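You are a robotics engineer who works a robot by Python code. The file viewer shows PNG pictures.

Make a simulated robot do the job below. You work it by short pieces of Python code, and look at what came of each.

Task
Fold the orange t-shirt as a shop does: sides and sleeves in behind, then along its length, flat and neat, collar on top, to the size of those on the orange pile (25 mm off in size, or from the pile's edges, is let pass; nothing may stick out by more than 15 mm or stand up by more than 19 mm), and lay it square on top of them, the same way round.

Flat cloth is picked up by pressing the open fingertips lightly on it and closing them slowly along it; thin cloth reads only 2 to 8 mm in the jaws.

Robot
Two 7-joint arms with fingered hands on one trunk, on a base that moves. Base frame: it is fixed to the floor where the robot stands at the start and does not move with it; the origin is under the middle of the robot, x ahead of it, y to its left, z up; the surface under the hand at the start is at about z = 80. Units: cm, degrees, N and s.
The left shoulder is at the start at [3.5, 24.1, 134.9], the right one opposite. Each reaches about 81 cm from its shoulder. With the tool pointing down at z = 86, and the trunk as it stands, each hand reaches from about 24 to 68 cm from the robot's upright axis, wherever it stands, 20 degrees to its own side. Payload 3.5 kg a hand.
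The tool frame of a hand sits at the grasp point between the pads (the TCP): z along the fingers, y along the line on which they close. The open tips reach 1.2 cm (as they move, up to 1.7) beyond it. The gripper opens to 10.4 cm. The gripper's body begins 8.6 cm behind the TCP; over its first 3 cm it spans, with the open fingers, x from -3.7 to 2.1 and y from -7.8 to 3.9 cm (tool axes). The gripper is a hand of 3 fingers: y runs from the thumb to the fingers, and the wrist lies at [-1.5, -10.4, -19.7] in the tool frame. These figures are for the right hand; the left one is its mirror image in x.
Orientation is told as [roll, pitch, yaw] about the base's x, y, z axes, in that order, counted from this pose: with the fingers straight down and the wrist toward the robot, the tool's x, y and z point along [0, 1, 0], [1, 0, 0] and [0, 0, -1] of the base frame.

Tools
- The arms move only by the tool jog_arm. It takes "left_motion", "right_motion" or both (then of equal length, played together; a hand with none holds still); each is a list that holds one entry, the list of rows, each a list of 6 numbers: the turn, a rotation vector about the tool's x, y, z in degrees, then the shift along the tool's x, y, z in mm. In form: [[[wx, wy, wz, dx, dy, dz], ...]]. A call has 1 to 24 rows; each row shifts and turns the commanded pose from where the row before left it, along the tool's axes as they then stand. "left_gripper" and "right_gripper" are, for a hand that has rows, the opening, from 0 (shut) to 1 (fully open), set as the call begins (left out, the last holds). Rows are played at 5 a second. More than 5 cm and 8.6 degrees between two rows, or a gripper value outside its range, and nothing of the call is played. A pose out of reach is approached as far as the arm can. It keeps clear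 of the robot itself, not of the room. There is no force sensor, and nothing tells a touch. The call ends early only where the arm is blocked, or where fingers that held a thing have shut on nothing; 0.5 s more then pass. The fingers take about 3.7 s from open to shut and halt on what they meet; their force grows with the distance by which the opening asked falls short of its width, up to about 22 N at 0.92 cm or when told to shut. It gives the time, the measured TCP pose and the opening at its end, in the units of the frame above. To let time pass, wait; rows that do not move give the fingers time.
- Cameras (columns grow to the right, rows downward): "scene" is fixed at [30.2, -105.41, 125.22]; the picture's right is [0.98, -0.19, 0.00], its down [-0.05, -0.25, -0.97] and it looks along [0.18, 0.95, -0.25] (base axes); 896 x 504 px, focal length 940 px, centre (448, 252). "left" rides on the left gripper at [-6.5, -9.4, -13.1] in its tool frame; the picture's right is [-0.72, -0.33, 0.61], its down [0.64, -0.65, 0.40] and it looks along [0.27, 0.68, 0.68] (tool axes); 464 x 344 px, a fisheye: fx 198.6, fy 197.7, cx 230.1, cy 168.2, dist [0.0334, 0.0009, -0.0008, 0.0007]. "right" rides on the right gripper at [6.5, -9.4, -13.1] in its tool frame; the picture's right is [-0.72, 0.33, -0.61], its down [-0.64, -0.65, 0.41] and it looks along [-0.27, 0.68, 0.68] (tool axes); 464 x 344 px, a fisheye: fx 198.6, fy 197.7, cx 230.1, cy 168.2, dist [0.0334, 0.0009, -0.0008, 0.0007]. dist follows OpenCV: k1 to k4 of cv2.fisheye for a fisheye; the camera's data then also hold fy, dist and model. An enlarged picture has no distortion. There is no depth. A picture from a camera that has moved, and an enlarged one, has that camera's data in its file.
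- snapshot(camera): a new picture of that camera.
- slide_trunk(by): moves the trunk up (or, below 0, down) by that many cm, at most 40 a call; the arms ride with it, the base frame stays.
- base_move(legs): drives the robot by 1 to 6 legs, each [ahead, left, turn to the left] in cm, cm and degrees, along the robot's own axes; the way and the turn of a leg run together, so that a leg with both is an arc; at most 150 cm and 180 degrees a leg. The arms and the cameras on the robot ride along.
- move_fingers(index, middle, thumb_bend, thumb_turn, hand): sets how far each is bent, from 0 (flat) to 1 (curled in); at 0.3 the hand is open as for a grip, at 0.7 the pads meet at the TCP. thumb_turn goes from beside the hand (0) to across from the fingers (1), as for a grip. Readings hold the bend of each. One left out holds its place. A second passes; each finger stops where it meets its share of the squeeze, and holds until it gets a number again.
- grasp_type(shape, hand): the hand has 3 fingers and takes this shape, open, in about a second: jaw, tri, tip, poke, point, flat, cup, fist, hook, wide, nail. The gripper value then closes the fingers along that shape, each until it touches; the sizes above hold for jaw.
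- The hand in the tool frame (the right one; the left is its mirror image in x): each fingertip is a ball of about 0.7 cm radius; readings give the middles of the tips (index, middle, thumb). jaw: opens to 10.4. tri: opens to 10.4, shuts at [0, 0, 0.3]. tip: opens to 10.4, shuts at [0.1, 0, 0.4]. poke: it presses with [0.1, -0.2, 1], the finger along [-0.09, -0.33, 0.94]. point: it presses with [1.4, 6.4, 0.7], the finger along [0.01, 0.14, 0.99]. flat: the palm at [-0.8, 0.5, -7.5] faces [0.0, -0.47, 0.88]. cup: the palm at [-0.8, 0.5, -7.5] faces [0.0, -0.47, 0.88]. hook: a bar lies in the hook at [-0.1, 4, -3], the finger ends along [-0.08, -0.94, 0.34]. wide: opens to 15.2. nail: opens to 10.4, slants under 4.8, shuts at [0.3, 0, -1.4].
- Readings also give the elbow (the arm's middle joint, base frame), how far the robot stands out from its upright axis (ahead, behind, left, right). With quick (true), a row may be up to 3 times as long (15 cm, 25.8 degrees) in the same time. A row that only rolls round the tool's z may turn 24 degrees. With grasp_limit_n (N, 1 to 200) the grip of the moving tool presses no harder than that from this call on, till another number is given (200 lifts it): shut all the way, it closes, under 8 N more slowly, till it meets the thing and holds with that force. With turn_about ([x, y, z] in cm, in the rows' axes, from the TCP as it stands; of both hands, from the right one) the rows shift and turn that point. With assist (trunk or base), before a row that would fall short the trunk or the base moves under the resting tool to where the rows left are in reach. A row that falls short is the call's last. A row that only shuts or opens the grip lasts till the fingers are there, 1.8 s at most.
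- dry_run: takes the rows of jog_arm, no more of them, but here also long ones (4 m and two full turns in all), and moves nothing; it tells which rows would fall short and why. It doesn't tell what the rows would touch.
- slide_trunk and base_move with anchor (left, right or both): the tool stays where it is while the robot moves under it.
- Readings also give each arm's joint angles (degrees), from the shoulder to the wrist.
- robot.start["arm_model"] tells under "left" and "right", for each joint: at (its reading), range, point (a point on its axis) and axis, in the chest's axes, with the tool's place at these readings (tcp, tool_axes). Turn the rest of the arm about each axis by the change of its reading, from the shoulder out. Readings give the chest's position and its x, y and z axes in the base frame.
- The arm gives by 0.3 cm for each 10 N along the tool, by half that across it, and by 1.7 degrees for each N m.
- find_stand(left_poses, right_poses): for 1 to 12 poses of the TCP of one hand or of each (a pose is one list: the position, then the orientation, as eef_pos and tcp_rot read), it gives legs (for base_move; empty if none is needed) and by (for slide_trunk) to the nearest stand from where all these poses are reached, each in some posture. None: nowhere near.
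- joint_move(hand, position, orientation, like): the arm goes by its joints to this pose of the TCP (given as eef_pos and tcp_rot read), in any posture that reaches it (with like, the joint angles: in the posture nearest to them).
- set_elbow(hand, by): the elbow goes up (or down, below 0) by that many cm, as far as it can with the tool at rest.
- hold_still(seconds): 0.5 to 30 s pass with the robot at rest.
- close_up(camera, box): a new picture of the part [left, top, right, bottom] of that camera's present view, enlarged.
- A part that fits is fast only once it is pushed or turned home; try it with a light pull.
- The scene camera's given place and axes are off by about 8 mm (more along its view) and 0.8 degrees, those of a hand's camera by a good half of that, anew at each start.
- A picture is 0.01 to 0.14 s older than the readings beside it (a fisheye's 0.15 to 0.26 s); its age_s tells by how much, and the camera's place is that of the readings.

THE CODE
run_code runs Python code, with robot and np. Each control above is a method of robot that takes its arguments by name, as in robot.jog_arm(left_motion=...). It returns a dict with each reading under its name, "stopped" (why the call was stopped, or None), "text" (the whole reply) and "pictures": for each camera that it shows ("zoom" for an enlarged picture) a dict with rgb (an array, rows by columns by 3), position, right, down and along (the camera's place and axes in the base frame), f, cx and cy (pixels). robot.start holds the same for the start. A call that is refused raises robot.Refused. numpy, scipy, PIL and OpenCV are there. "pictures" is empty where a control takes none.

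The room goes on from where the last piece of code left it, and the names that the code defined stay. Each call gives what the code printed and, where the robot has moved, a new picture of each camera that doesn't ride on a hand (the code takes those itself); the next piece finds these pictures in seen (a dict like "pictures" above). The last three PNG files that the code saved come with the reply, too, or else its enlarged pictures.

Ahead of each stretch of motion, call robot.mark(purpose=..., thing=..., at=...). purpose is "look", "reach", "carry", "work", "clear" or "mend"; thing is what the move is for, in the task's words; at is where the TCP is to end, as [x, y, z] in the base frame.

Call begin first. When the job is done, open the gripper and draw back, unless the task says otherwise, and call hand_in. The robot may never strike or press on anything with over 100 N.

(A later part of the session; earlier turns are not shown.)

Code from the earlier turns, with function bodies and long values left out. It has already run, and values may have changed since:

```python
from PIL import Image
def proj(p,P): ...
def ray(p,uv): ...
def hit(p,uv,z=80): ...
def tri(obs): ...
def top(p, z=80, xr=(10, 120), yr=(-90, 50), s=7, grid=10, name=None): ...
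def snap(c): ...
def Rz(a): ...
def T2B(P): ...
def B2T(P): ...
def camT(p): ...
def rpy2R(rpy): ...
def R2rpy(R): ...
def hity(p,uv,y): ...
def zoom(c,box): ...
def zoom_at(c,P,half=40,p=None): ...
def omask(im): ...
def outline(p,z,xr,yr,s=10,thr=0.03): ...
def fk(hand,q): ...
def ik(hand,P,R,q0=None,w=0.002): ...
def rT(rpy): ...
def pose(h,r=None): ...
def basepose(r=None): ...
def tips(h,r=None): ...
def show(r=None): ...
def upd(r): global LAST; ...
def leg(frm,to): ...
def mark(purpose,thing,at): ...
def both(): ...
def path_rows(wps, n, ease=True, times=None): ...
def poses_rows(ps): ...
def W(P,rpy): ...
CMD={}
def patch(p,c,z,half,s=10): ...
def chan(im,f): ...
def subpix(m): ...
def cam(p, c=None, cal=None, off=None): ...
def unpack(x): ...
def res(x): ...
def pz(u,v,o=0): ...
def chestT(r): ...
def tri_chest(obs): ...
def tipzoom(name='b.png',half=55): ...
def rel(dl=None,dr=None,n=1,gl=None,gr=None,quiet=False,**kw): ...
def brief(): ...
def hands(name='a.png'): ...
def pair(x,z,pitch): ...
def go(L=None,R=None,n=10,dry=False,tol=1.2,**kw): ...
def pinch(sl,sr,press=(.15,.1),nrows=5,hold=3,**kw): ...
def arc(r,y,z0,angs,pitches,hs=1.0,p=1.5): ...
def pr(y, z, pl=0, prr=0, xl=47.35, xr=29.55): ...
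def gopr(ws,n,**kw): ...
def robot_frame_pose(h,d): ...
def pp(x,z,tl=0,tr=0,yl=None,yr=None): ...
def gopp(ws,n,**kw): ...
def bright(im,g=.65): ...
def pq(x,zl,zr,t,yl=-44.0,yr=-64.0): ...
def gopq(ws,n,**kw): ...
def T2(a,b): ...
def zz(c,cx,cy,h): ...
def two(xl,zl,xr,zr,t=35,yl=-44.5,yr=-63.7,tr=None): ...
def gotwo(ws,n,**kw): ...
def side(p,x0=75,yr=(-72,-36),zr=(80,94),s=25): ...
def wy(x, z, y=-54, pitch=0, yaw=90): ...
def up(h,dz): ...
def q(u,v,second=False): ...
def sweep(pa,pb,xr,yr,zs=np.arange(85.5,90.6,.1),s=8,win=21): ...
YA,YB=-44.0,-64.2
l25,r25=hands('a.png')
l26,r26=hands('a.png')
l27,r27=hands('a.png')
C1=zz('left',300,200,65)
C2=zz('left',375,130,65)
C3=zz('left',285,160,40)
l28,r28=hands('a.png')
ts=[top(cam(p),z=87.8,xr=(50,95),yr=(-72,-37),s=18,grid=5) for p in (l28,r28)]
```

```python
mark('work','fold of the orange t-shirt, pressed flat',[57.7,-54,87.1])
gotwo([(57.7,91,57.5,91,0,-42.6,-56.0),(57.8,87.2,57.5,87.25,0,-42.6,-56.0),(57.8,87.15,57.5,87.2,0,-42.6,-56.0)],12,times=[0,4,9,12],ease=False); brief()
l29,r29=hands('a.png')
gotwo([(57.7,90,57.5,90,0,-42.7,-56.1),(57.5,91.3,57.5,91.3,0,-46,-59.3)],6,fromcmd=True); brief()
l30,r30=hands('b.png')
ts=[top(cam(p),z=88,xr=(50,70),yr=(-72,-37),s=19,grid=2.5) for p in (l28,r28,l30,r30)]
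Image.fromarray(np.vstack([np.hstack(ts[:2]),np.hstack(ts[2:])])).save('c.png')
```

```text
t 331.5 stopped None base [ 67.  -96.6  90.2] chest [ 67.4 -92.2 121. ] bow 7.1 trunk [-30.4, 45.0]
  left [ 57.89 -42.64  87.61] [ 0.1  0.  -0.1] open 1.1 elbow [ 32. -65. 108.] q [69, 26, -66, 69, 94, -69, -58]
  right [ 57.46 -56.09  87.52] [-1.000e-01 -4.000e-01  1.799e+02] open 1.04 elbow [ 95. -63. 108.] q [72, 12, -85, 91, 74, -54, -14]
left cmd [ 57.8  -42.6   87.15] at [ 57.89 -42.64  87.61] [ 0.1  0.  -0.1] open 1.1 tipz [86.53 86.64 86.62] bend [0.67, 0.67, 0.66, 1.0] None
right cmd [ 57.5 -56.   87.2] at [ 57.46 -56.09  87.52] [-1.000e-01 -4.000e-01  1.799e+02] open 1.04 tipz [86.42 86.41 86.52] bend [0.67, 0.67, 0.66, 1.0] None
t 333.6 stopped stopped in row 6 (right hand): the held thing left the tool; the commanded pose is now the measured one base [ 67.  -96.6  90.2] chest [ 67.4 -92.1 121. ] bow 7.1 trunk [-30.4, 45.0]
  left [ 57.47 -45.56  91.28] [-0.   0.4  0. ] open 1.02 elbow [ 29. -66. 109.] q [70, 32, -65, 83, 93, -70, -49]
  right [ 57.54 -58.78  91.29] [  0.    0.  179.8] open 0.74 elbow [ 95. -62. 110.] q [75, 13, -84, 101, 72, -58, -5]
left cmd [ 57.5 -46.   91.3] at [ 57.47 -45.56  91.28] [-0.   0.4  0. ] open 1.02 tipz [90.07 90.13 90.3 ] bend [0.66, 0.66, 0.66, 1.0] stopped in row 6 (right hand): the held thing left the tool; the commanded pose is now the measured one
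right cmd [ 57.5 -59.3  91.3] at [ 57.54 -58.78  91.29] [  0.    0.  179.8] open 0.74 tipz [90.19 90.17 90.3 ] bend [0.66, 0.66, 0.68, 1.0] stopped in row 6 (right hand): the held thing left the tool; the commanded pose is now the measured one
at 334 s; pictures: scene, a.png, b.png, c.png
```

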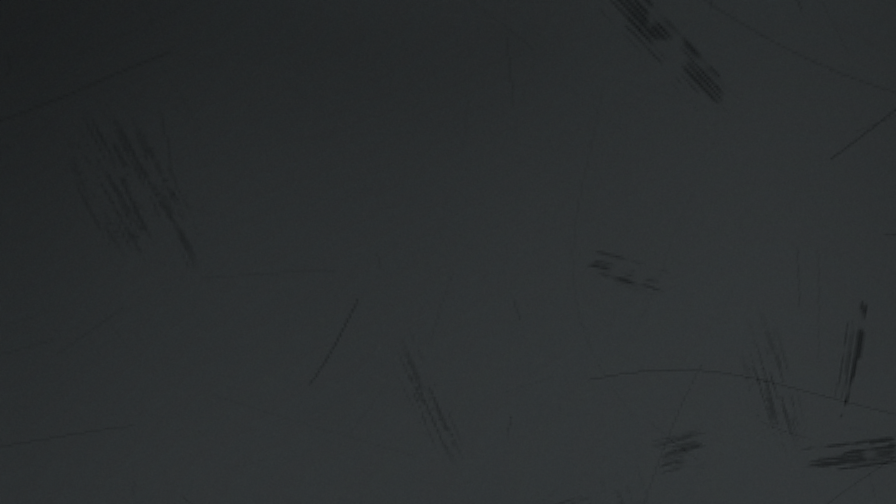

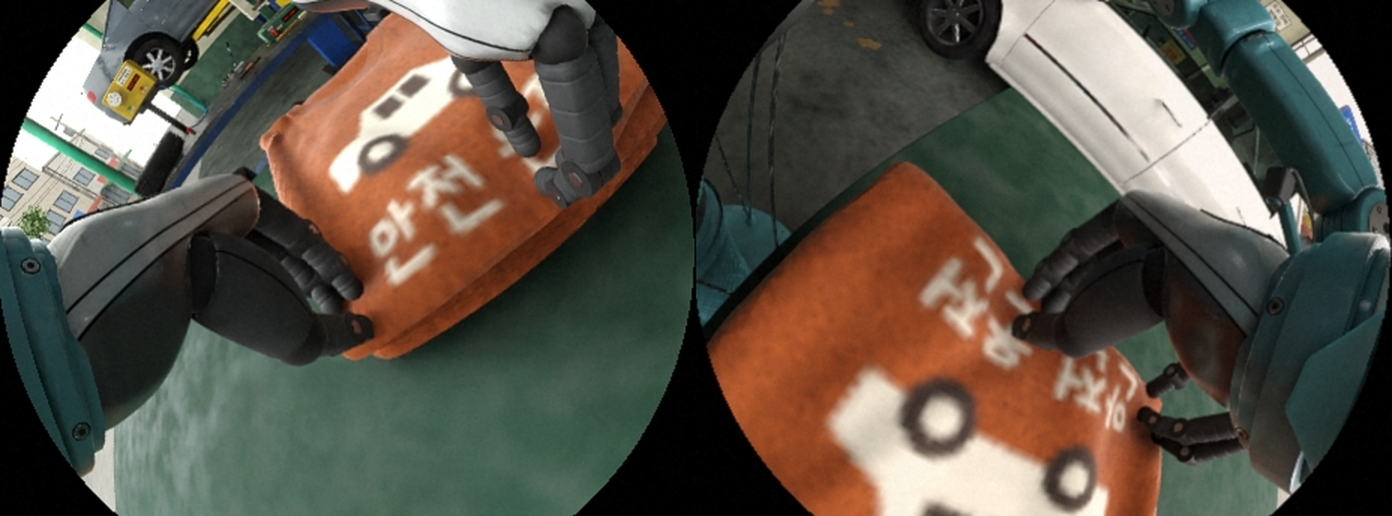

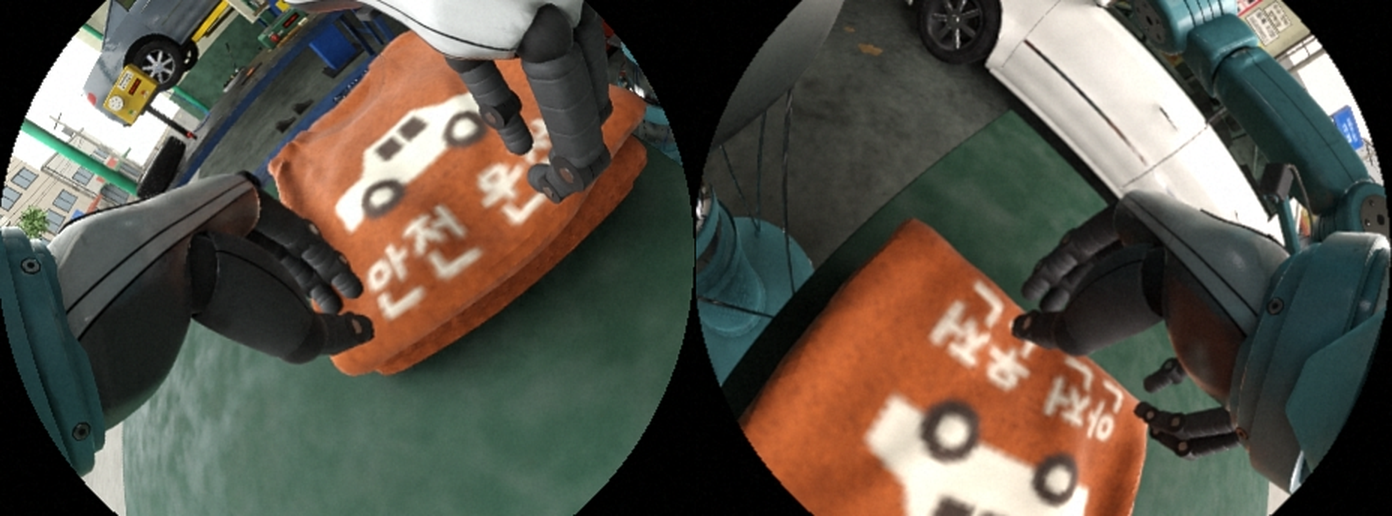

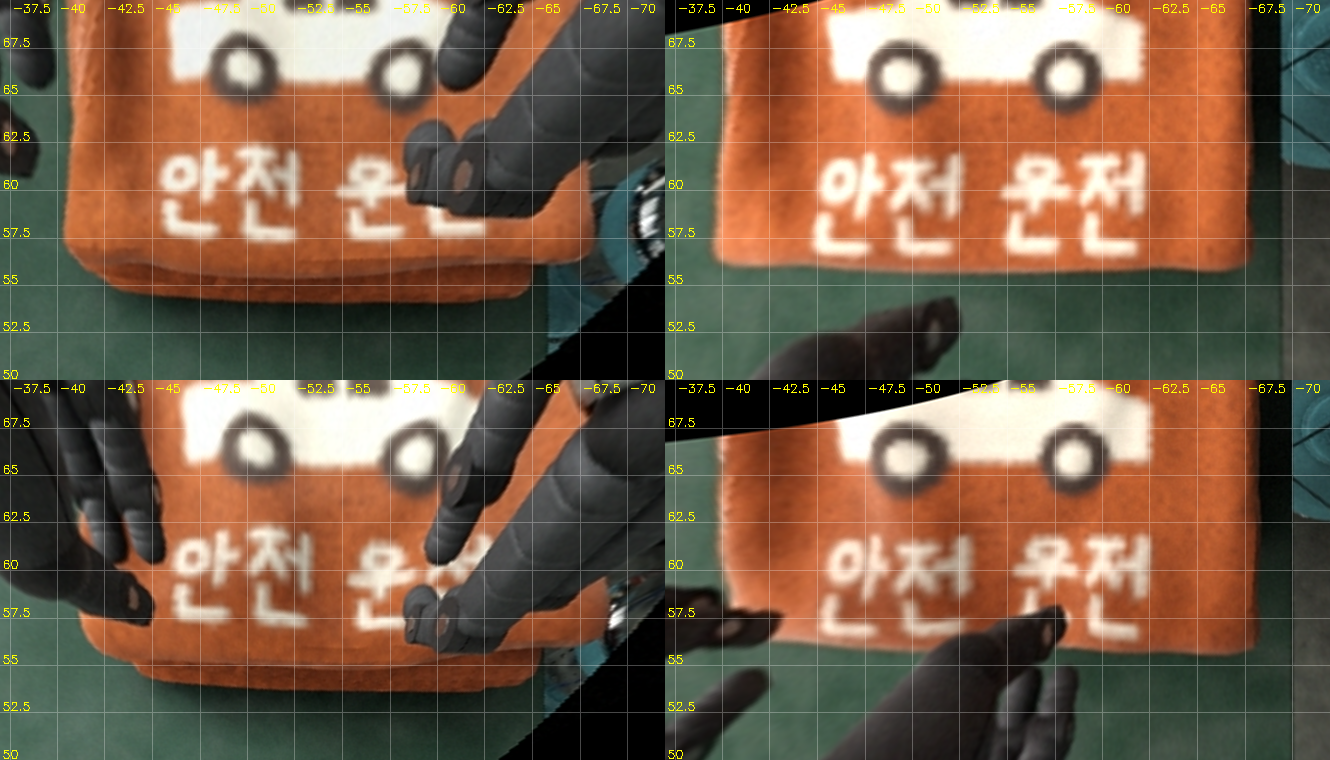

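```python
def press_pair(xl,yl,zl,xr,yr,zr,zup=90.6,n=9,**kw):
    gotwo([(xl,zup,xr,zup,0,yl,yr),(xl,zl+.05,xr,zr+.05,0,yl,yr),(xl,zl,xr,zr,0,yl,yr)],n,times=[0,n-6,n-2,n],ease=False,tol=1.5,**kw); brief()
def lift(dz=3.2,n=3,**kw):
    L=(pose('left')[0]+[0,0,dz],CMD['left'][1]); R=(pose('right')[0]+[0,0,dz],CMD['right'][1]); go(L=[L],R=[R],n=n,tol=3,**kw)
def hop(xl,yl,zl,xr,yr,zr,zup=90.4,nt=2,**kw):
    pl,pr=CMD['left'][0],CMD['right'][0]
    gotwo([(pl[0],zup-.6,pr[0],zup-.6,0,pl[1],pr[1]),((pl[0]+xl)/2,zup+.2,(pr[0]+xr)/2,zup+.2,0,(pl[1]+yl)/2,(pr[1]+yr)/2),(xl,zup-.6,xr,zup-.6,0,yl,yr),(xl,zl+.05,xr,zr+.05,0,yl,yr),(xl,zl,xr,zr,0,yl,yr)],8+nt,times=[0,2.5,2.5+nt/2+.25,3+nt,6+nt,8+nt],ease=False,tol=1.5,fromcmd=True,**kw); brief()
press_pair(57.6,-46,87.3,57.5,-59.4,87.3,n=7,gl=.1,gr=.1)
hop(57.4,-49.3,87.3,57.6,-62.8,87.25)
hop(57.4,-52.6,87.3,57.8,-66.0,87.15)
gotwo([(57.4,91,57.8,91,0,-52.6,-66.0),(62,97,62,97,0,-42.3,-66.0)],8,fromcmd=True,gl=.55,gr=.55,tol=9); brief()
l31,r31=hands('b.png')
ts=[top(cam(p),z=87.8,xr=(50,95),yr=(-72,-37),s=18,grid=5) for p in (l31,r31)]
Image.fromarray(np.hstack(ts)).save('c.png')
```

```text
t 335.5 stopped None base [ 67.  -96.6  90.2] chest [ 67.4 -92.1 121. ] bow 7.1 trunk [-30.4, 45.0]
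  left [ 57.7  -46.    87.66] [ 0.1 -0.5  0. ] open 1.36 elbow [ 30. -66. 108.] q [65, 32, -65, 82, 91, -67, -52]
  right [ 57.46 -59.38  87.64] [-1.000e-01 -1.000e-01  1.798e+02] open 1.72 elbow [ 95. -63. 108.] q [71, 13, -86, 99, 68, -55, -6]
left cmd [ 57.6 -46.   87.3] at [ 57.7  -46.    87.66] [ 0.1 -0.5  0. ] open 1.36 tipz [86.57 86.56 86.64] bend [0.65, 0.65, 0.65, 1.0] None
right cmd [ 57.5 -59.4  87.3] at [ 57.46 -59.38  87.64] [-1.000e-01 -1.000e-01  1.798e+02] open 1.72 tipz [86.58 86.49 86.72] bend [0.65, 0.65, 0.63, 1.0] None
t 337.9 stopped None base [ 67.  -96.6  90.2] chest [ 67.4 -92.1 121. ] bow 7.1 trunk [-30.4, 45.0]
  left [ 57.46 -49.29  87.62] [ 0.1 -0.4  0.1] open 1.56 elbow [ 28. -68. 107.] q [62, 36, -65, 92, 89, -66, -46]
  right [ 57.46 -62.76  87.8 ] [-1.000e-01 -3.000e-01  1.798e+02] open 1.32 elbow [ 96. -64. 107.] q [69, 14, -87, 106, 62, -56, 1]
left cmd [ 57.4 -49.3  87.3] at [ 57.46 -49.29  87.62] [ 0.1 -0.4  0.1] open 1.56 tipz [86.63 86.65 86.59] bend [0.66, 0.65, 0.64, 1.0] None
right cmd [ 57.6  -62.8   87.25] at [ 57.46 -62.76  87.8 ] [-1.000e-01 -3.000e-01  1.798e+02] open 1.32 tipz [86.7  86.75 86.73] bend [0.63, 0.65, 0.65, 1.0] None
t 340.3 stopped None base [ 67.  -96.6  90.2] chest [ 67.4 -92.1 121.1] bow 7.1 trunk [-30.4, 45.0]
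  left [ 57.44 -52.61  87.41] [ 0.1 -0.3  0. ] open 1.46 elbow [ 26. -70. 107.] q [60, 40, -67, 101, 86, -63, -41]
  right [ 57.68 -66.05  87.77] [-1.000e-01 -5.000e-01  1.799e+02] open 1.28 elbow [ 96. -64. 106.] q [68, 14, -89, 113, 57, -58, 8]
left cmd [ 57.4 -52.6  87.3] at [ 57.44 -52.61  87.41] [ 0.1 -0.3  0. ] open 1.46 tipz [86.36 86.34 86.4 ] bend [0.64, 0.64, 0.64, 1.0] None
right cmd [ 57.8  -66.    87.15] at [ 57.68 -66.05  87.77] [-1.000e-01 -5.000e-01  1.799e+02] open 1.28 tipz [86.69 86.77 86.67] bend [0.64, 0.64, 0.65, 1.0] None
t 343.0 stopped None base [ 67.  -96.6  90.2] chest [ 67.4 -92.  121. ] bow 7.2 trunk [-30.4, 45.0]
  left [ 61.9  -42.22  96.92] [ 0.  -0.2  0. ] open 8.44 elbow [ 34. -62. 112.] q [78, 22, -64, 73, 94, -75, -47]
  right [ 62.04 -65.97  96.98] [1.000e-01 0.000e+00 1.798e+02] open 8.34 elbow [100. -62. 112.] q [78, 22, -80, 125, 70, -66, 11]
left cmd [ 62.  -42.3  97. ] at [ 61.9  -42.22  96.92] [ 0.  -0.2  0. ] open 8.44 tipz [95.84 95.83 95.94] bend [0.38, 0.38, 0.37, 0.98] None
right cmd [ 62. -66.  97.] at [ 62.04 -65.97  96.98] [1.000e-01 0.000e+00 1.798e+02] open 8.34 tipz [95.87 95.89 95.94] bend [0.38, 0.38, 0.38, 0.99] None
at 343 s; pictures: scene, b.png, c.png
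```

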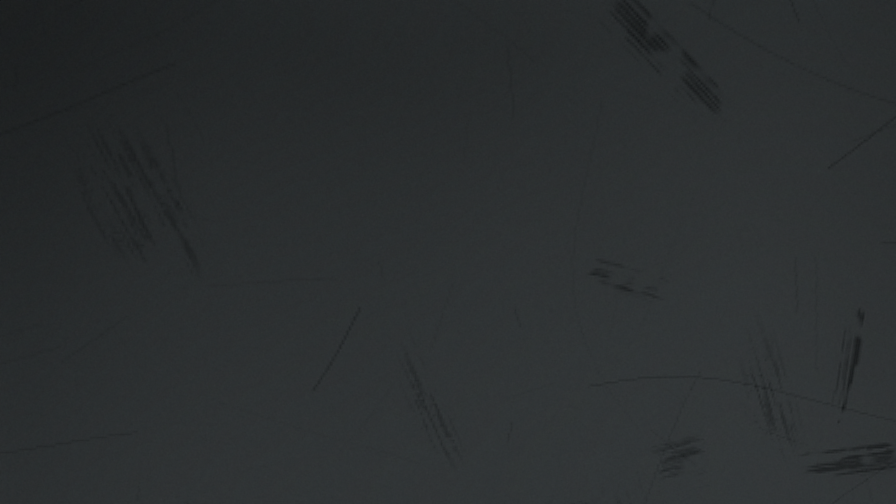

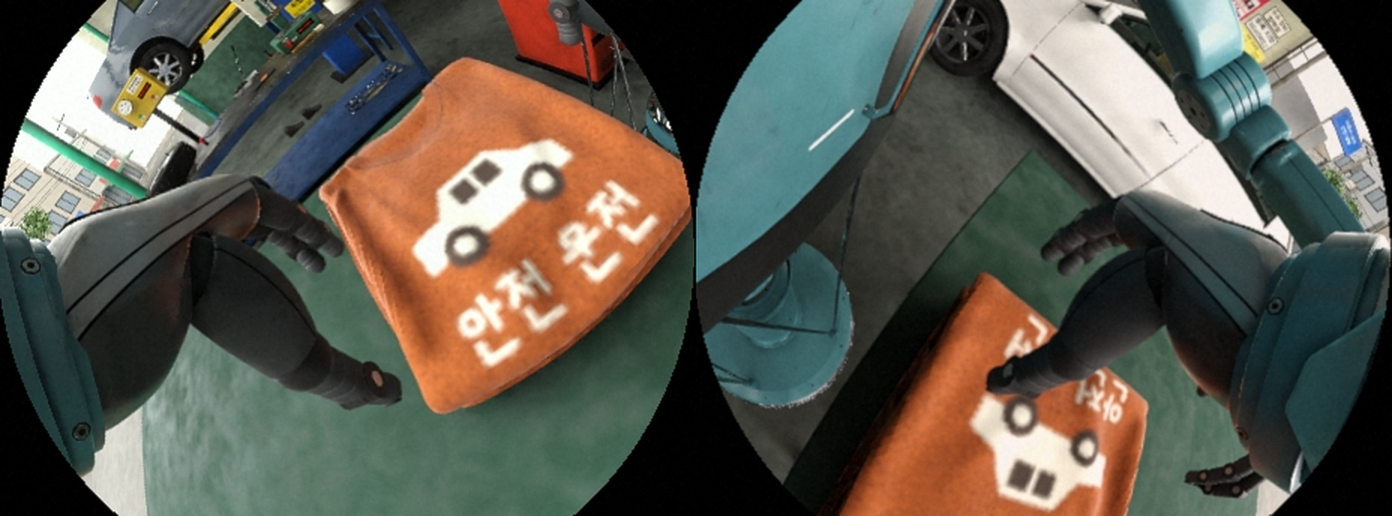

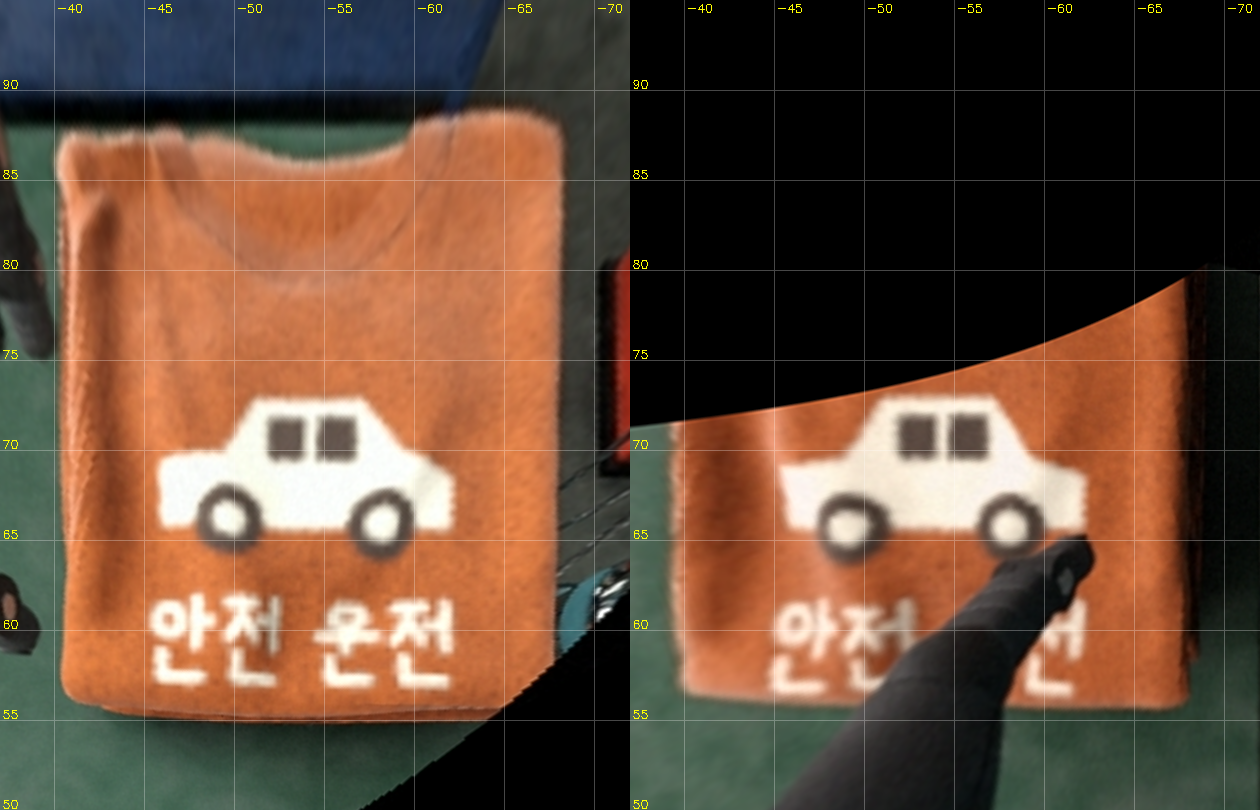

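```python
mark('work','side folds of the orange t-shirt, pressed flat',[64.5,-54,87.2])
YA,YB=-42.1,-66.1
gotwo([(64.5,92,64.5,92,0,YA,YB),(64.5,87.35,64.5,87.35,0,YA,YB),(64.5,87.3,64.5,87.3,0,YA,YB)],12,times=[0,5,10,12],ease=False,gl=.37,gr=.37); brief()
print(tips('left').round(2),tips('right').round(2))
hop(68,YA,87.3,68,YB,87.3,zup=90.9)
l32,r32=hands('a.png')
gotwo([(68,91,68,91,0,YA,YB),(78.5,93,78.5,93,0,YA,YB)],7,fromcmd=True); brief()
l33,r33=hands('b.png')
ts=[top(cam(p),z=87.8,xr=(50,95),yr=(-72,-37),s=18,grid=5) for p in (l33,r33)]
Image.fromarray(np.hstack(ts)).save('c.png')
```

```text
t 345.7 stopped None base [ 67.  -96.6  90.2] chest [ 67.4 -92.1 121. ] bow 7.1 trunk [-30.4, 45.0]
  left [ 64.56 -42.09  87.69] [ 0.1 -0.1  0.1] open 5.54 elbow [ 37. -63. 108.] q [70, 16, -66, 64, 89, -68, -54]
  right [ 64.37 -66.12  87.75] [  -0.2   -0.3 -179.6] open 5.62 elbow [103. -66. 107.] q [67, 28, -87, 122, 59, -57, 3]
left cmd [ 64.5 -42.1  87.3] at [ 64.56 -42.09  87.69] [ 0.1 -0.1  0.1] open 5.54 tipz [86.59 86.6  86.62] bend [0.49, 0.49, 0.49, 1.0] None
right cmd [ 64.5 -66.1  87.3] at [ 64.37 -66.12  87.75] [  -0.2   -0.3 -179.6] open 5.62 tipz [86.75 86.7  86.7 ] bend [0.49, 0.49, 0.48, 1.0] None
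[[ 68.09 -42.75  87.29]
 [ 68.06 -40.97  87.3 ]
 [ 60.93 -42.09  87.32]] [[ 60.81 -66.79  87.45]
 [ 60.84 -65.04  87.4 ]
 [ 68.02 -66.1   87.4 ]]
t 348.3 stopped None base [ 67.  -96.6  90.2] chest [ 67.4 -92.1 121. ] bow 7.1 trunk [-30.4, 45.0]
  left [ 68.07 -42.12  87.71] [0.1 0.1 0.1] open 5.68 elbow [ 40. -63. 109.] q [71, 11, -68, 60, 88, -66, -52]
  right [ 67.88 -66.13  87.77] [  -0.2   -0.3 -179.6] open 5.6 elbow [106. -67. 107.] q [66, 35, -86, 126, 62, -56, -1]
left cmd [ 68.  -42.1  87.3] at [ 68.07 -42.12  87.71] [0.1 0.1 0.1] open 5.68 tipz [86.67 86.61 86.72] bend [0.49, 0.49, 0.48, 1.0] None
right cmd [ 68.  -66.1  87.3] at [ 67.88 -66.13  87.77] [  -0.2   -0.3 -179.6] open 5.6 tipz [86.77 86.72 86.72] bend [0.49, 0.49, 0.48, 1.0] None
t 350.5 stopped None base [ 67.  -96.6  90.2] chest [ 67.4 -92.  121. ] bow 7.1 trunk [-30.4, 45.0]
  left [ 78.52 -42.08  93.  ] [0.  0.2 0.1] open 5.68 elbow [ 49. -61. 114.] q [82, -6, -74, 44, 93, -64, -48]
  right [ 78.48 -66.04  93.04] [ 0.000e+00 -1.000e-01 -1.796e+02] open 5.6 elbow [116. -73. 113.] q [72, 58, -81, 136, 81, -55, -16]
left cmd [ 78.5 -42.1  93. ] at [ 78.52 -42.08  93.  ] [0.  0.2 0.1] open 5.68 tipz [91.81 91.89 92.04] bend [0.48, 0.49, 0.48, 1.0] None
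right cmd [ 78.5 -66.1  93. ] at [ 78.48 -66.04  93.04] [ 0.000e+00 -1.000e-01 -1.796e+02] open 5.6 tipz [92.03 91.98 92.  ] bend [0.48, 0.49, 0.49, 1.0] None
at 350 s; pictures: scene, a.png, b.png, c.png
```

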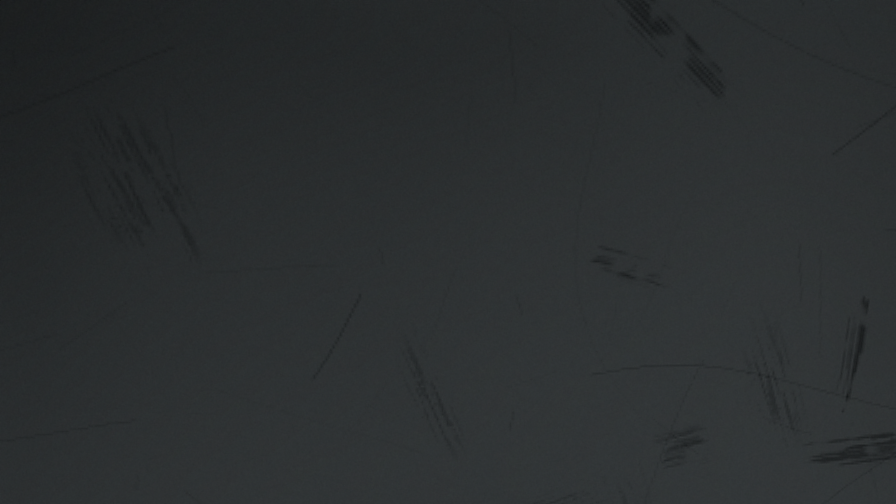

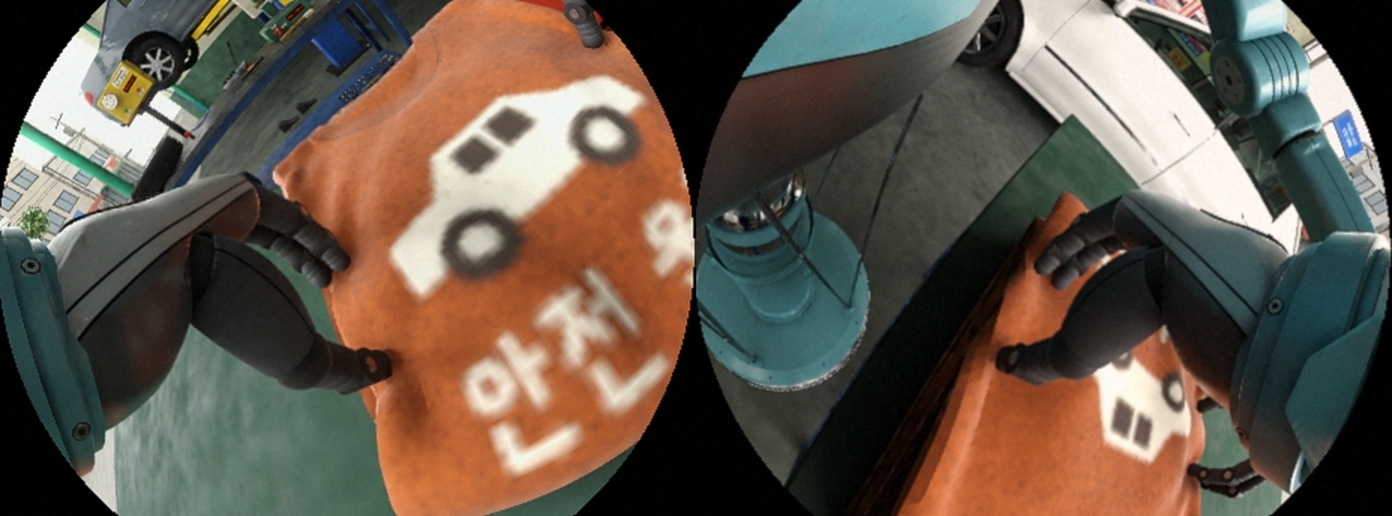

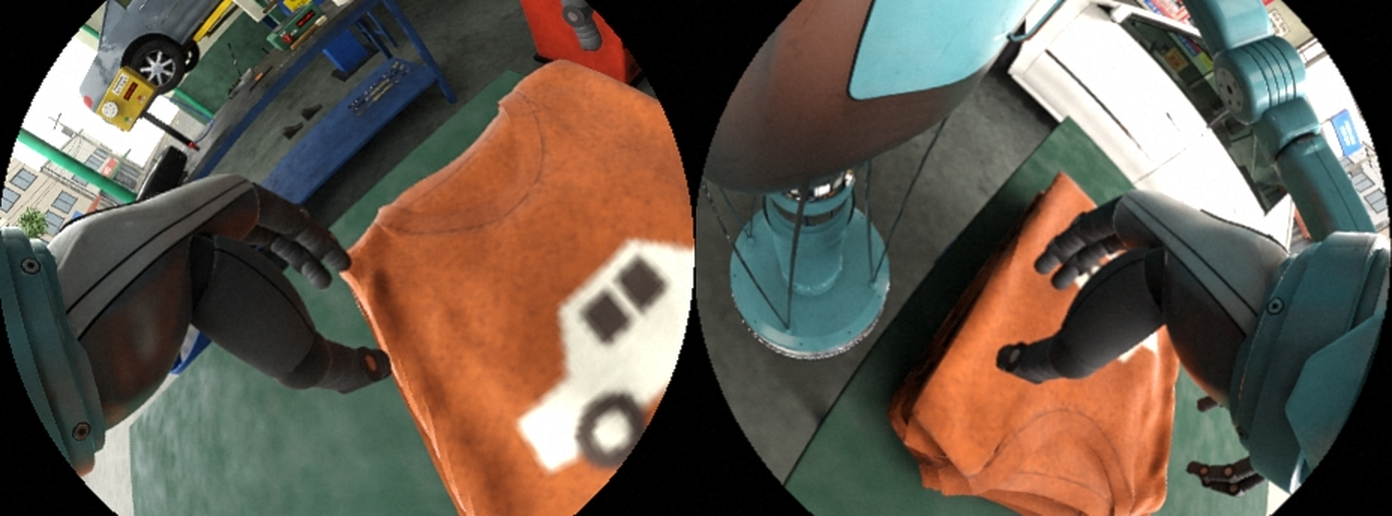

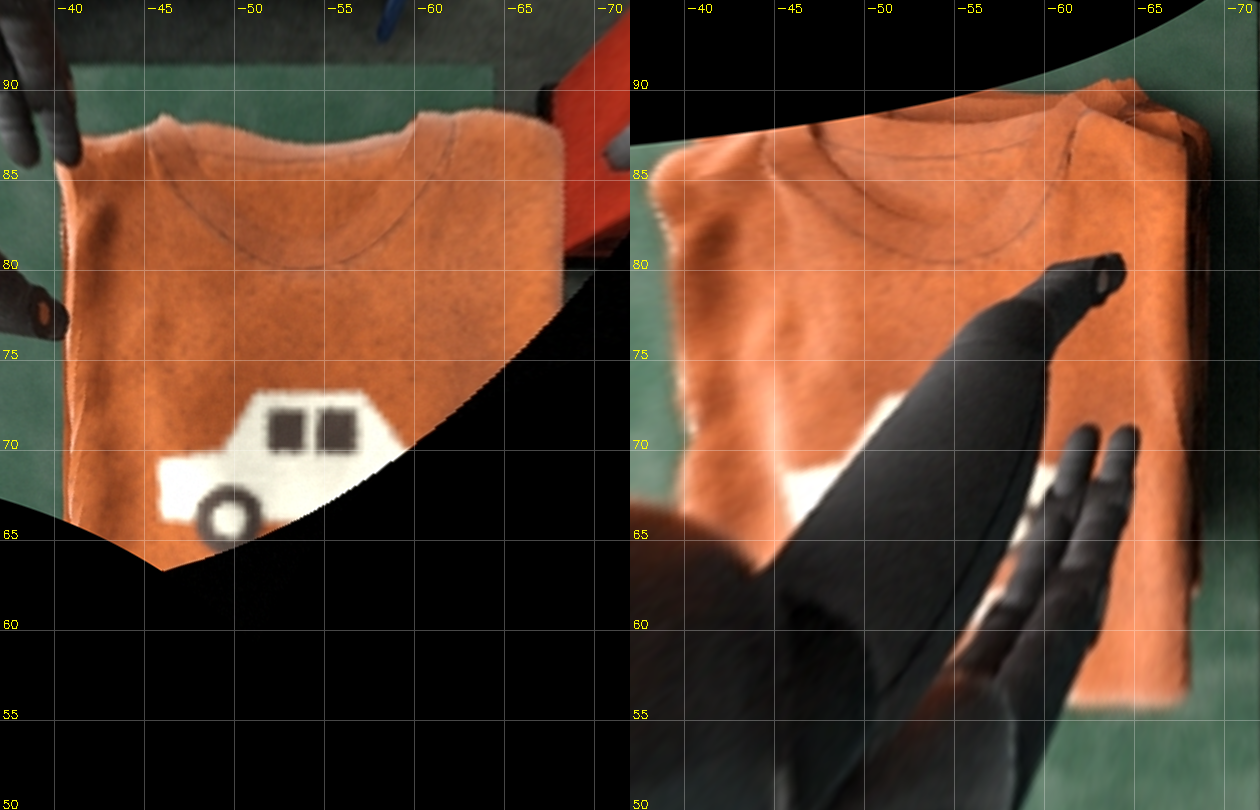

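```python
mark('work','side folds and shoulders of the orange t-shirt, pressed flat',[82,-54,87.2])
YA,YB=-42.2,-66.1
gotwo([(78.5,87.35,78.5,87.35,0,YA,YB),(78.5,87.3,78.5,87.3,0,YA,YB)],7,times=[0,5,7],ease=False); brief()
hop(81.8,-42.4,87.25,82.2,-65.9,87.25,zup=91)
print(tips('left').round(2),tips('right').round(2))
l34,r34=hands('a.png')
gotwo([(81.8,91,82.2,91,0,-42.4,-65.9),(78,98,88,98,0,-41,-64)],8,fromcmd=True); brief()
l35,r35=hands('b.png')
ts=[top(cam(p),z=87.8,xr=(50,95),yr=(-72,-37),s=18,grid=5) for p in (l35,r35)]
Image.fromarray(np.hstack(ts)).save('c.png')
```

```text
t 352.4 stopped None base [ 67.  -96.6  90.2] chest [ 67.4 -92.2 121. ] bow 7.1 trunk [-30.4, 45.0]
  left [ 78.6  -42.24  87.7 ] [ 0.2 -0.1  0.2] open 5.58 elbow [ 50. -62. 112.] q [79, -8, -82, 37, 101, -58, -55]
  right [ 78.38 -66.13  87.72] [ -0.2  -0.3 179.9] open 5.56 elbow [115. -74. 111.] q [65, 57, -85, 132, 73, -50, -19]
left cmd [ 78.5 -42.2  87.3] at [ 78.6  -42.24  87.7 ] [ 0.2 -0.1  0.2] open 5.58 tipz [86.68 86.61 86.72] bend [0.49, 0.49, 0.49, 1.0] None
right cmd [ 78.5 -66.1  87.3] at [ 78.38 -66.13  87.72] [ -0.2  -0.3 179.9] open 5.56 tipz [86.72 86.64 86.71] bend [0.49, 0.49, 0.49, 1.0] None
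t 355.0 stopped None base [ 67.  -96.6  90.2] chest [ 67.4 -92.2 121. ] bow 7.0 trunk [-30.4, 45.0]
  left [ 81.88 -42.46  87.65] [ 0.3 -0.2 -0. ] open 5.7 elbow [ 56. -64. 113.] q [80, -20, -78, 19, 100, -59, -63]
  right [ 82.06 -65.96  87.67] [ -0.2  -0.6 179.9] open 5.6 elbow [117. -77. 113.] q [65, 64, -86, 132, 81, -47, -29]
left cmd [ 81.8  -42.4   87.25] at [ 81.88 -42.46  87.65] [ 0.3 -0.2 -0. ] open 5.7 tipz [86.64 86.65 86.66] bend [0.49, 0.49, 0.48, 1.0] None
right cmd [ 82.2  -65.9   87.25] at [ 82.06 -65.96  87.67] [ -0.2  -0.6 179.9] open 5.6 tipz [86.69 86.68 86.64] bend [0.49, 0.49, 0.49, 1.0] None
[[ 85.44 -43.06  87.34]
 [ 85.27 -41.38  87.35]
 [ 78.17 -42.47  87.36]] [[ 78.48 -66.59  87.39]
 [ 78.59 -64.82  87.38]
 [ 85.76 -66.01  87.34]]
t 357.2 stopped None base [ 67.  -96.6  90.2] chest [ 67.4 -92.  121.1] bow 7.1 trunk [-30.4, 45.0]
  left [ 77.96 -41.05  98.04] [0.1 0.  0.1] open 5.62 elbow [ 49. -60. 118.] q [91, -5, -83, 43, 107, -64, -48]
  right [ 87.95 -64.03  98.02] [ -0.2   0.  179.8] open 5.68 elbow [120. -80. 118.] q [76, 76, -74, 133, 106, -60, -40]
left cmd [ 78 -41  98] at [ 77.96 -41.05  98.04] [0.1 0.  0.1] open 5.62 tipz [96.99 96.91 97.07] bend [0.48, 0.48, 0.49, 1.0] None
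right cmd [ 88 -64  98] at [ 87.95 -64.03  98.02] [ -0.2   0.  179.8] open 5.68 tipz [97.   96.91 97.01] bend [0.48, 0.48, 0.48, 1.0] None
at 357 s; pictures: scene, a.png, b.png, c.png
```

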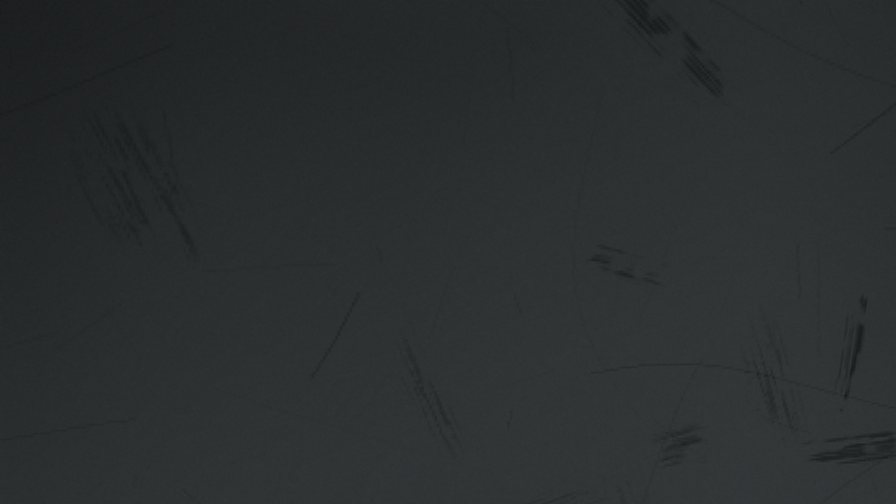

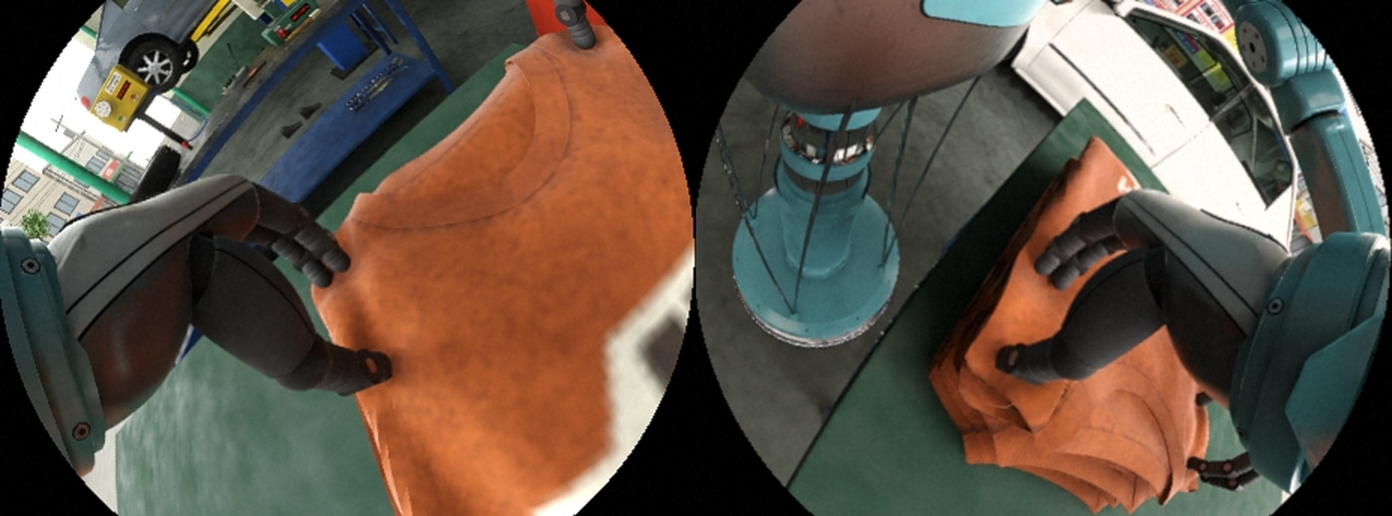

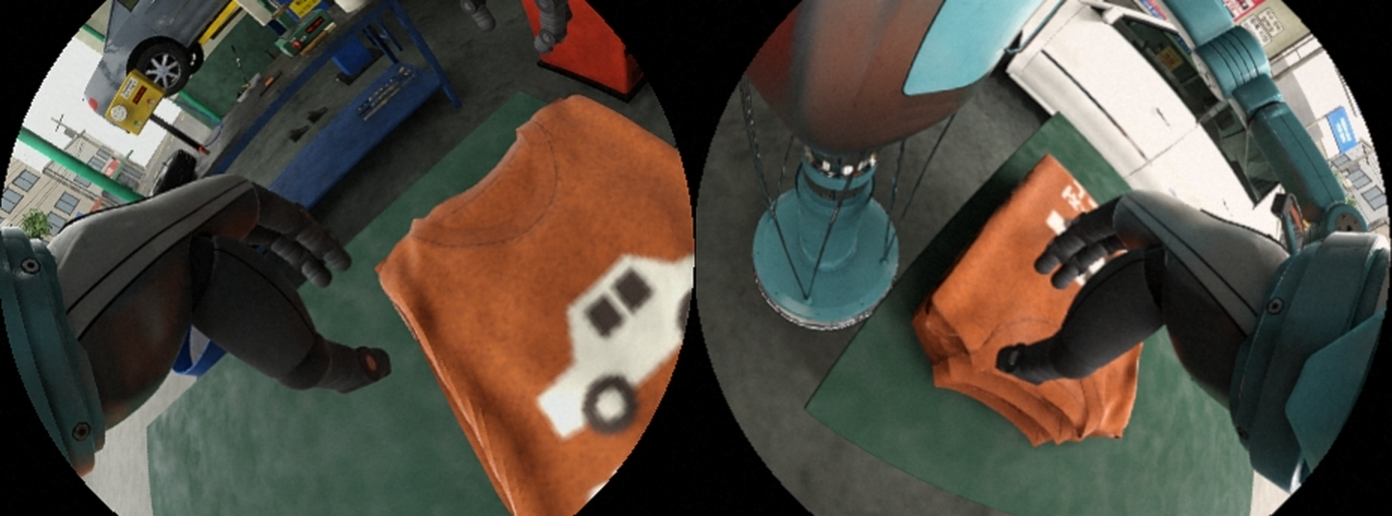

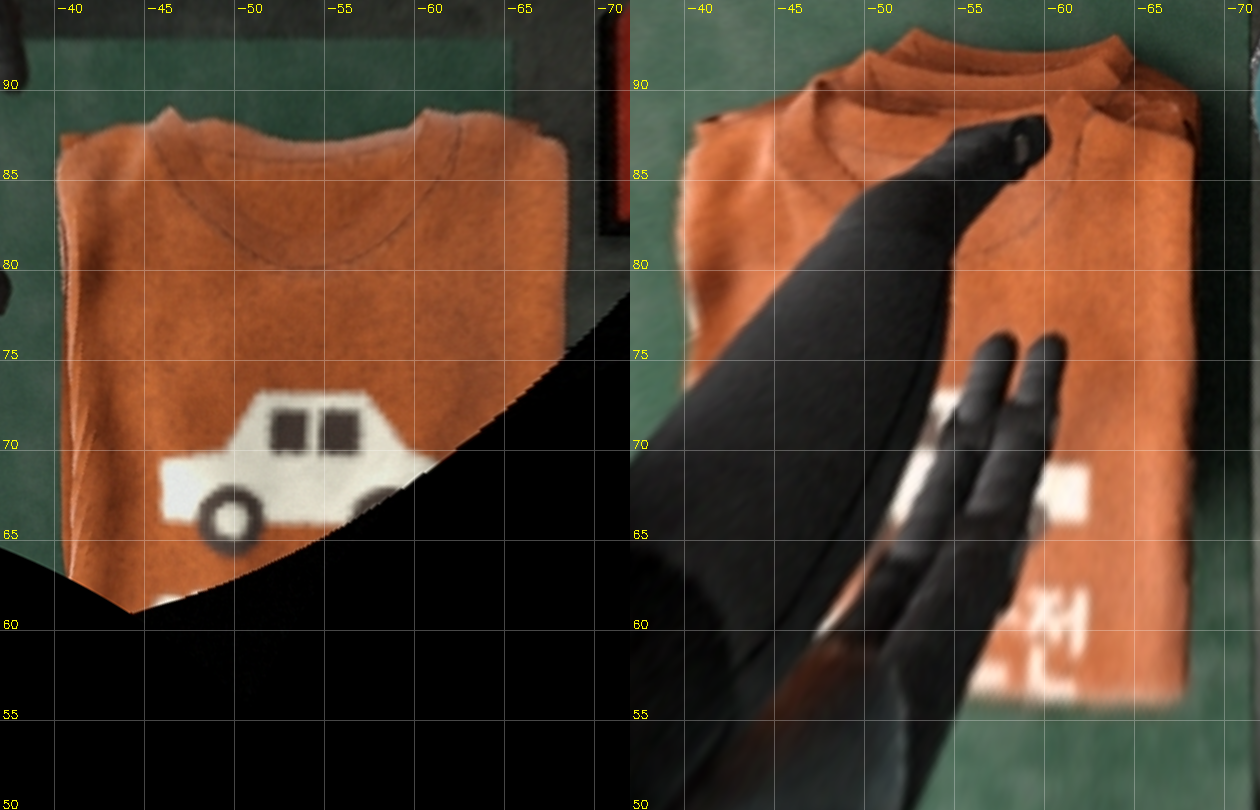

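```python
A1=zz('left',268,170,34); A2=zz('left',368,82,34); A3=zz('right',172,228,34); A4=zz('right',262,272,34)
Image.fromarray(np.hstack([bright(A2['rgb']),bright(A3['rgb'])])).resize((1392,696),Image.LANCZOS).save('a.png')
Image.fromarray(np.hstack([bright(A1['rgb']),A4['rgb']])).resize((1392,696),Image.LANCZOS).save('b.png')
A5=zz('left',290,250,60); A6=zz('right',200,150,55); A7=zz('right',285,250,35)
Image.fromarray(np.hstack([bright(A5['rgb']),bright(A6['rgb']),A7['rgb']])).save('c.png')
```

```text
at 357 s; pictures: a.png, b.png, c.png
```

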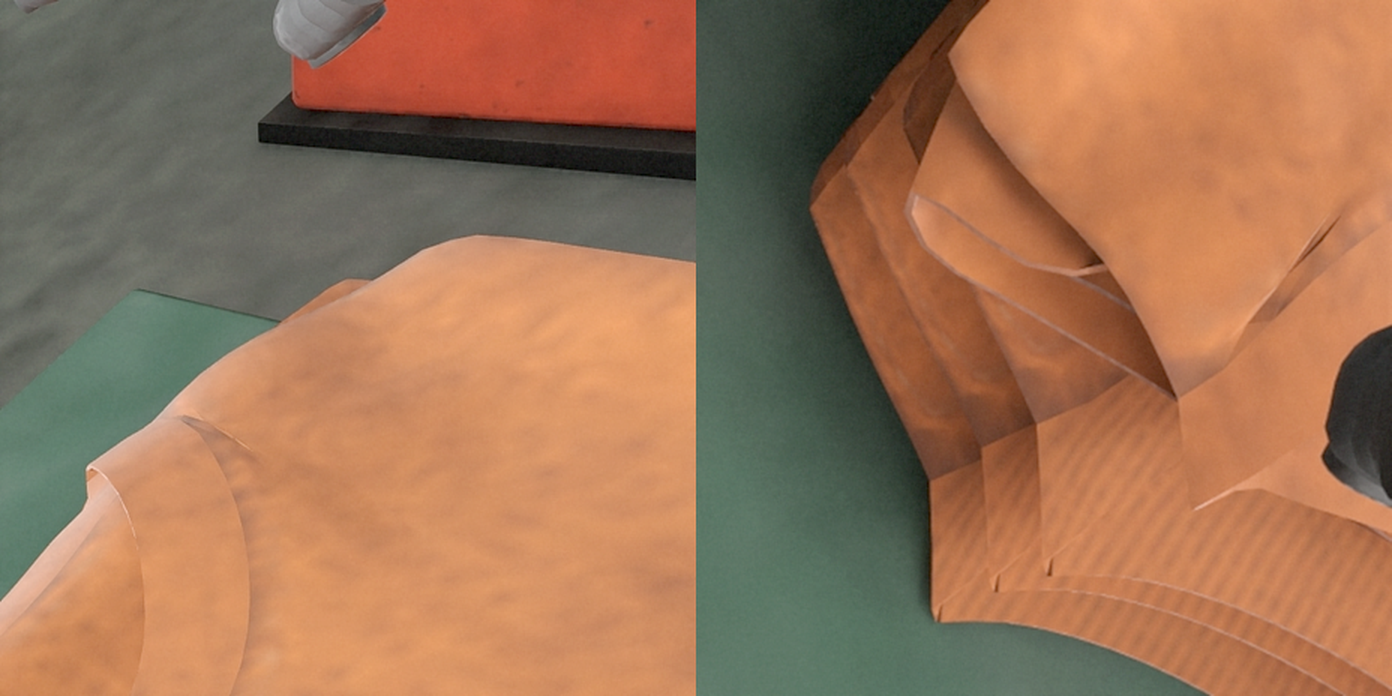

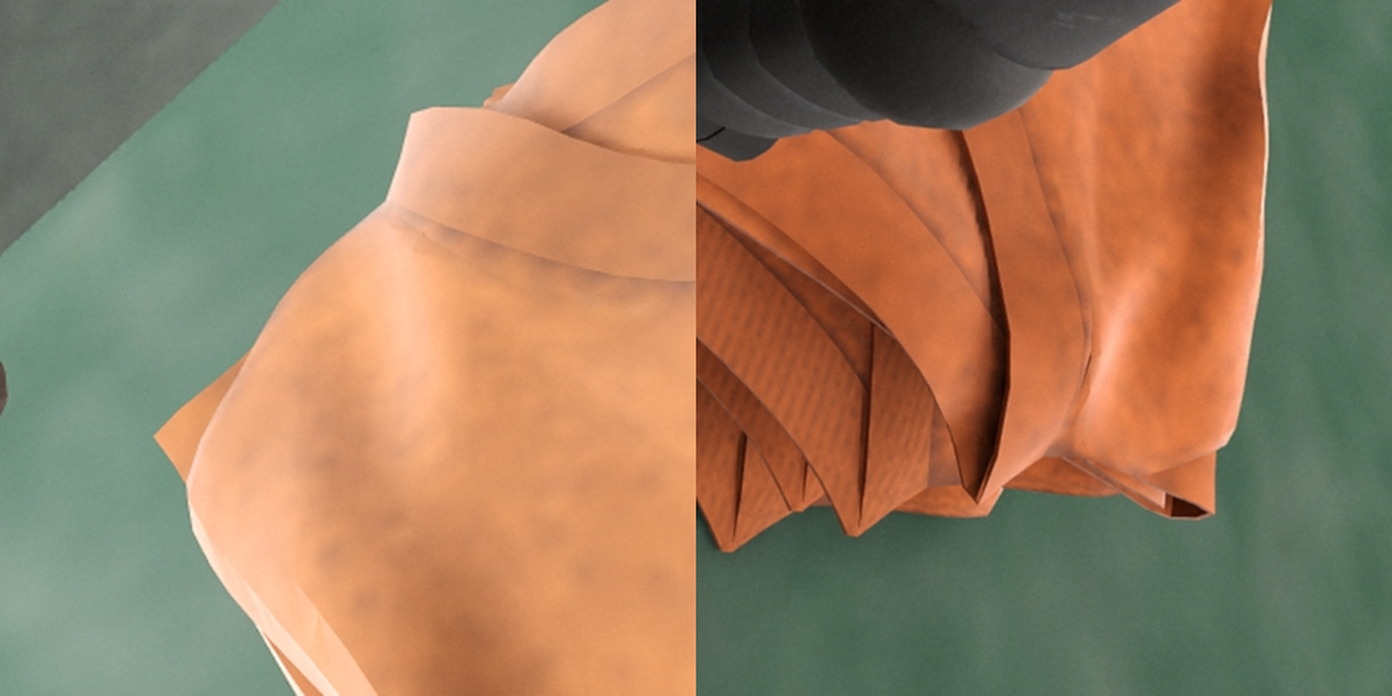

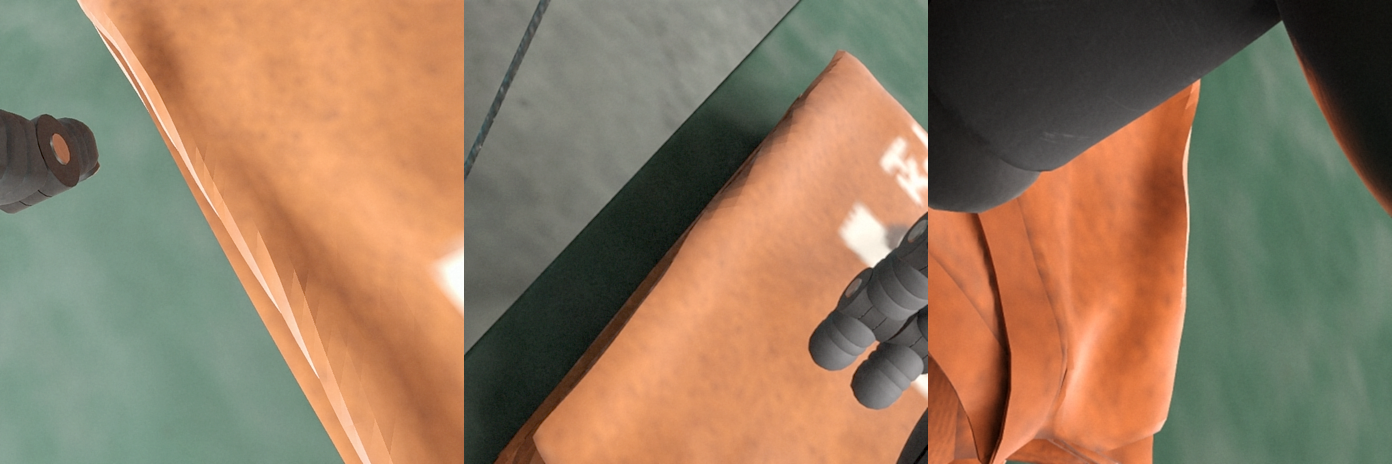

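```python
a1,a2,a3,a4=[cam(z) for z in (A1,A2,A3,A4)]
for n,o in [('R shoulder',[(a2,q(470,237)),(a3,q(950,55,1))]),('R tip',[(a2,q(88,470)),(a3,q(1197,508,1))]),('R neck',[(a2,q(165,412)),(a3,q(1180,398,1))]),('R hem',[(a2,q(347,280)),(a3,q(912,198,1))]),
 ('L shoulder',[(a1,q(190,490)),(a4,q(1228,443,1))]),('L tip',[(a1,q(412,114)),(a4,q(978,503,1))]),('L neck',[(a1,q(388,203)),(a4,q(1060,445,1))]),('L hem',[(a1,q(155,437)),(a4,q(1214,515,1))])]:
    X,e=tri(o); print(n,X.round(2),np.round(e,2))
print('pile tips',hit(a3,q(1050,575,1),84.9).round(1),hit(a4,q(855,535,1),84.9).round(1))
# space carving upper bound on height from all views since the last press
def orange(p):
    im=p['rgb'].astype(np.float32); R,G,B=im[...,0],im[...,1],im[...,2]
    green=(G>R*1.05)&(G>40)
    return green
views=[l35,r35]
xs=np.arange(52,94,.25); ys=np.arange(-71,-37,.25); X_,Y_=np.meshgrid(xs,ys,indexing='ij')
H,C=sweep(l35,r35,(52,94),(-71,-37),s=6,win=19)
print(np.percentile(H[C>.6],[5,50,95]),(C>.6).mean())
```

```text
R shoulder [ 86.73 -68.24  87.64] [0.21 0.21]
R tip [ 89.75 -61.04  86.64] [0.13 0.13]
R neck [ 88.83 -62.51  87.54] [0.23 0.23]
R hem [ 88.57 -67.31  87.06] [0.13 0.13]
L shoulder [ 86.48 -40.2   87.59] [0.22 0.22]
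L tip [ 90.17 -46.22  86.53] [0.17 0.17]
L neck [ 88.54 -45.09  87.28] [0.24 0.24]
L hem [ 87.9  -40.06  87.32] [0.2 0.2]
pile tips [ 91.2 -61.9  84.9] [ 91.5 -47.5  84.9]
[86.5 88.  89.5] 0.19020385932150638
at 357 s; pictures: none, as the robot has not moved
```

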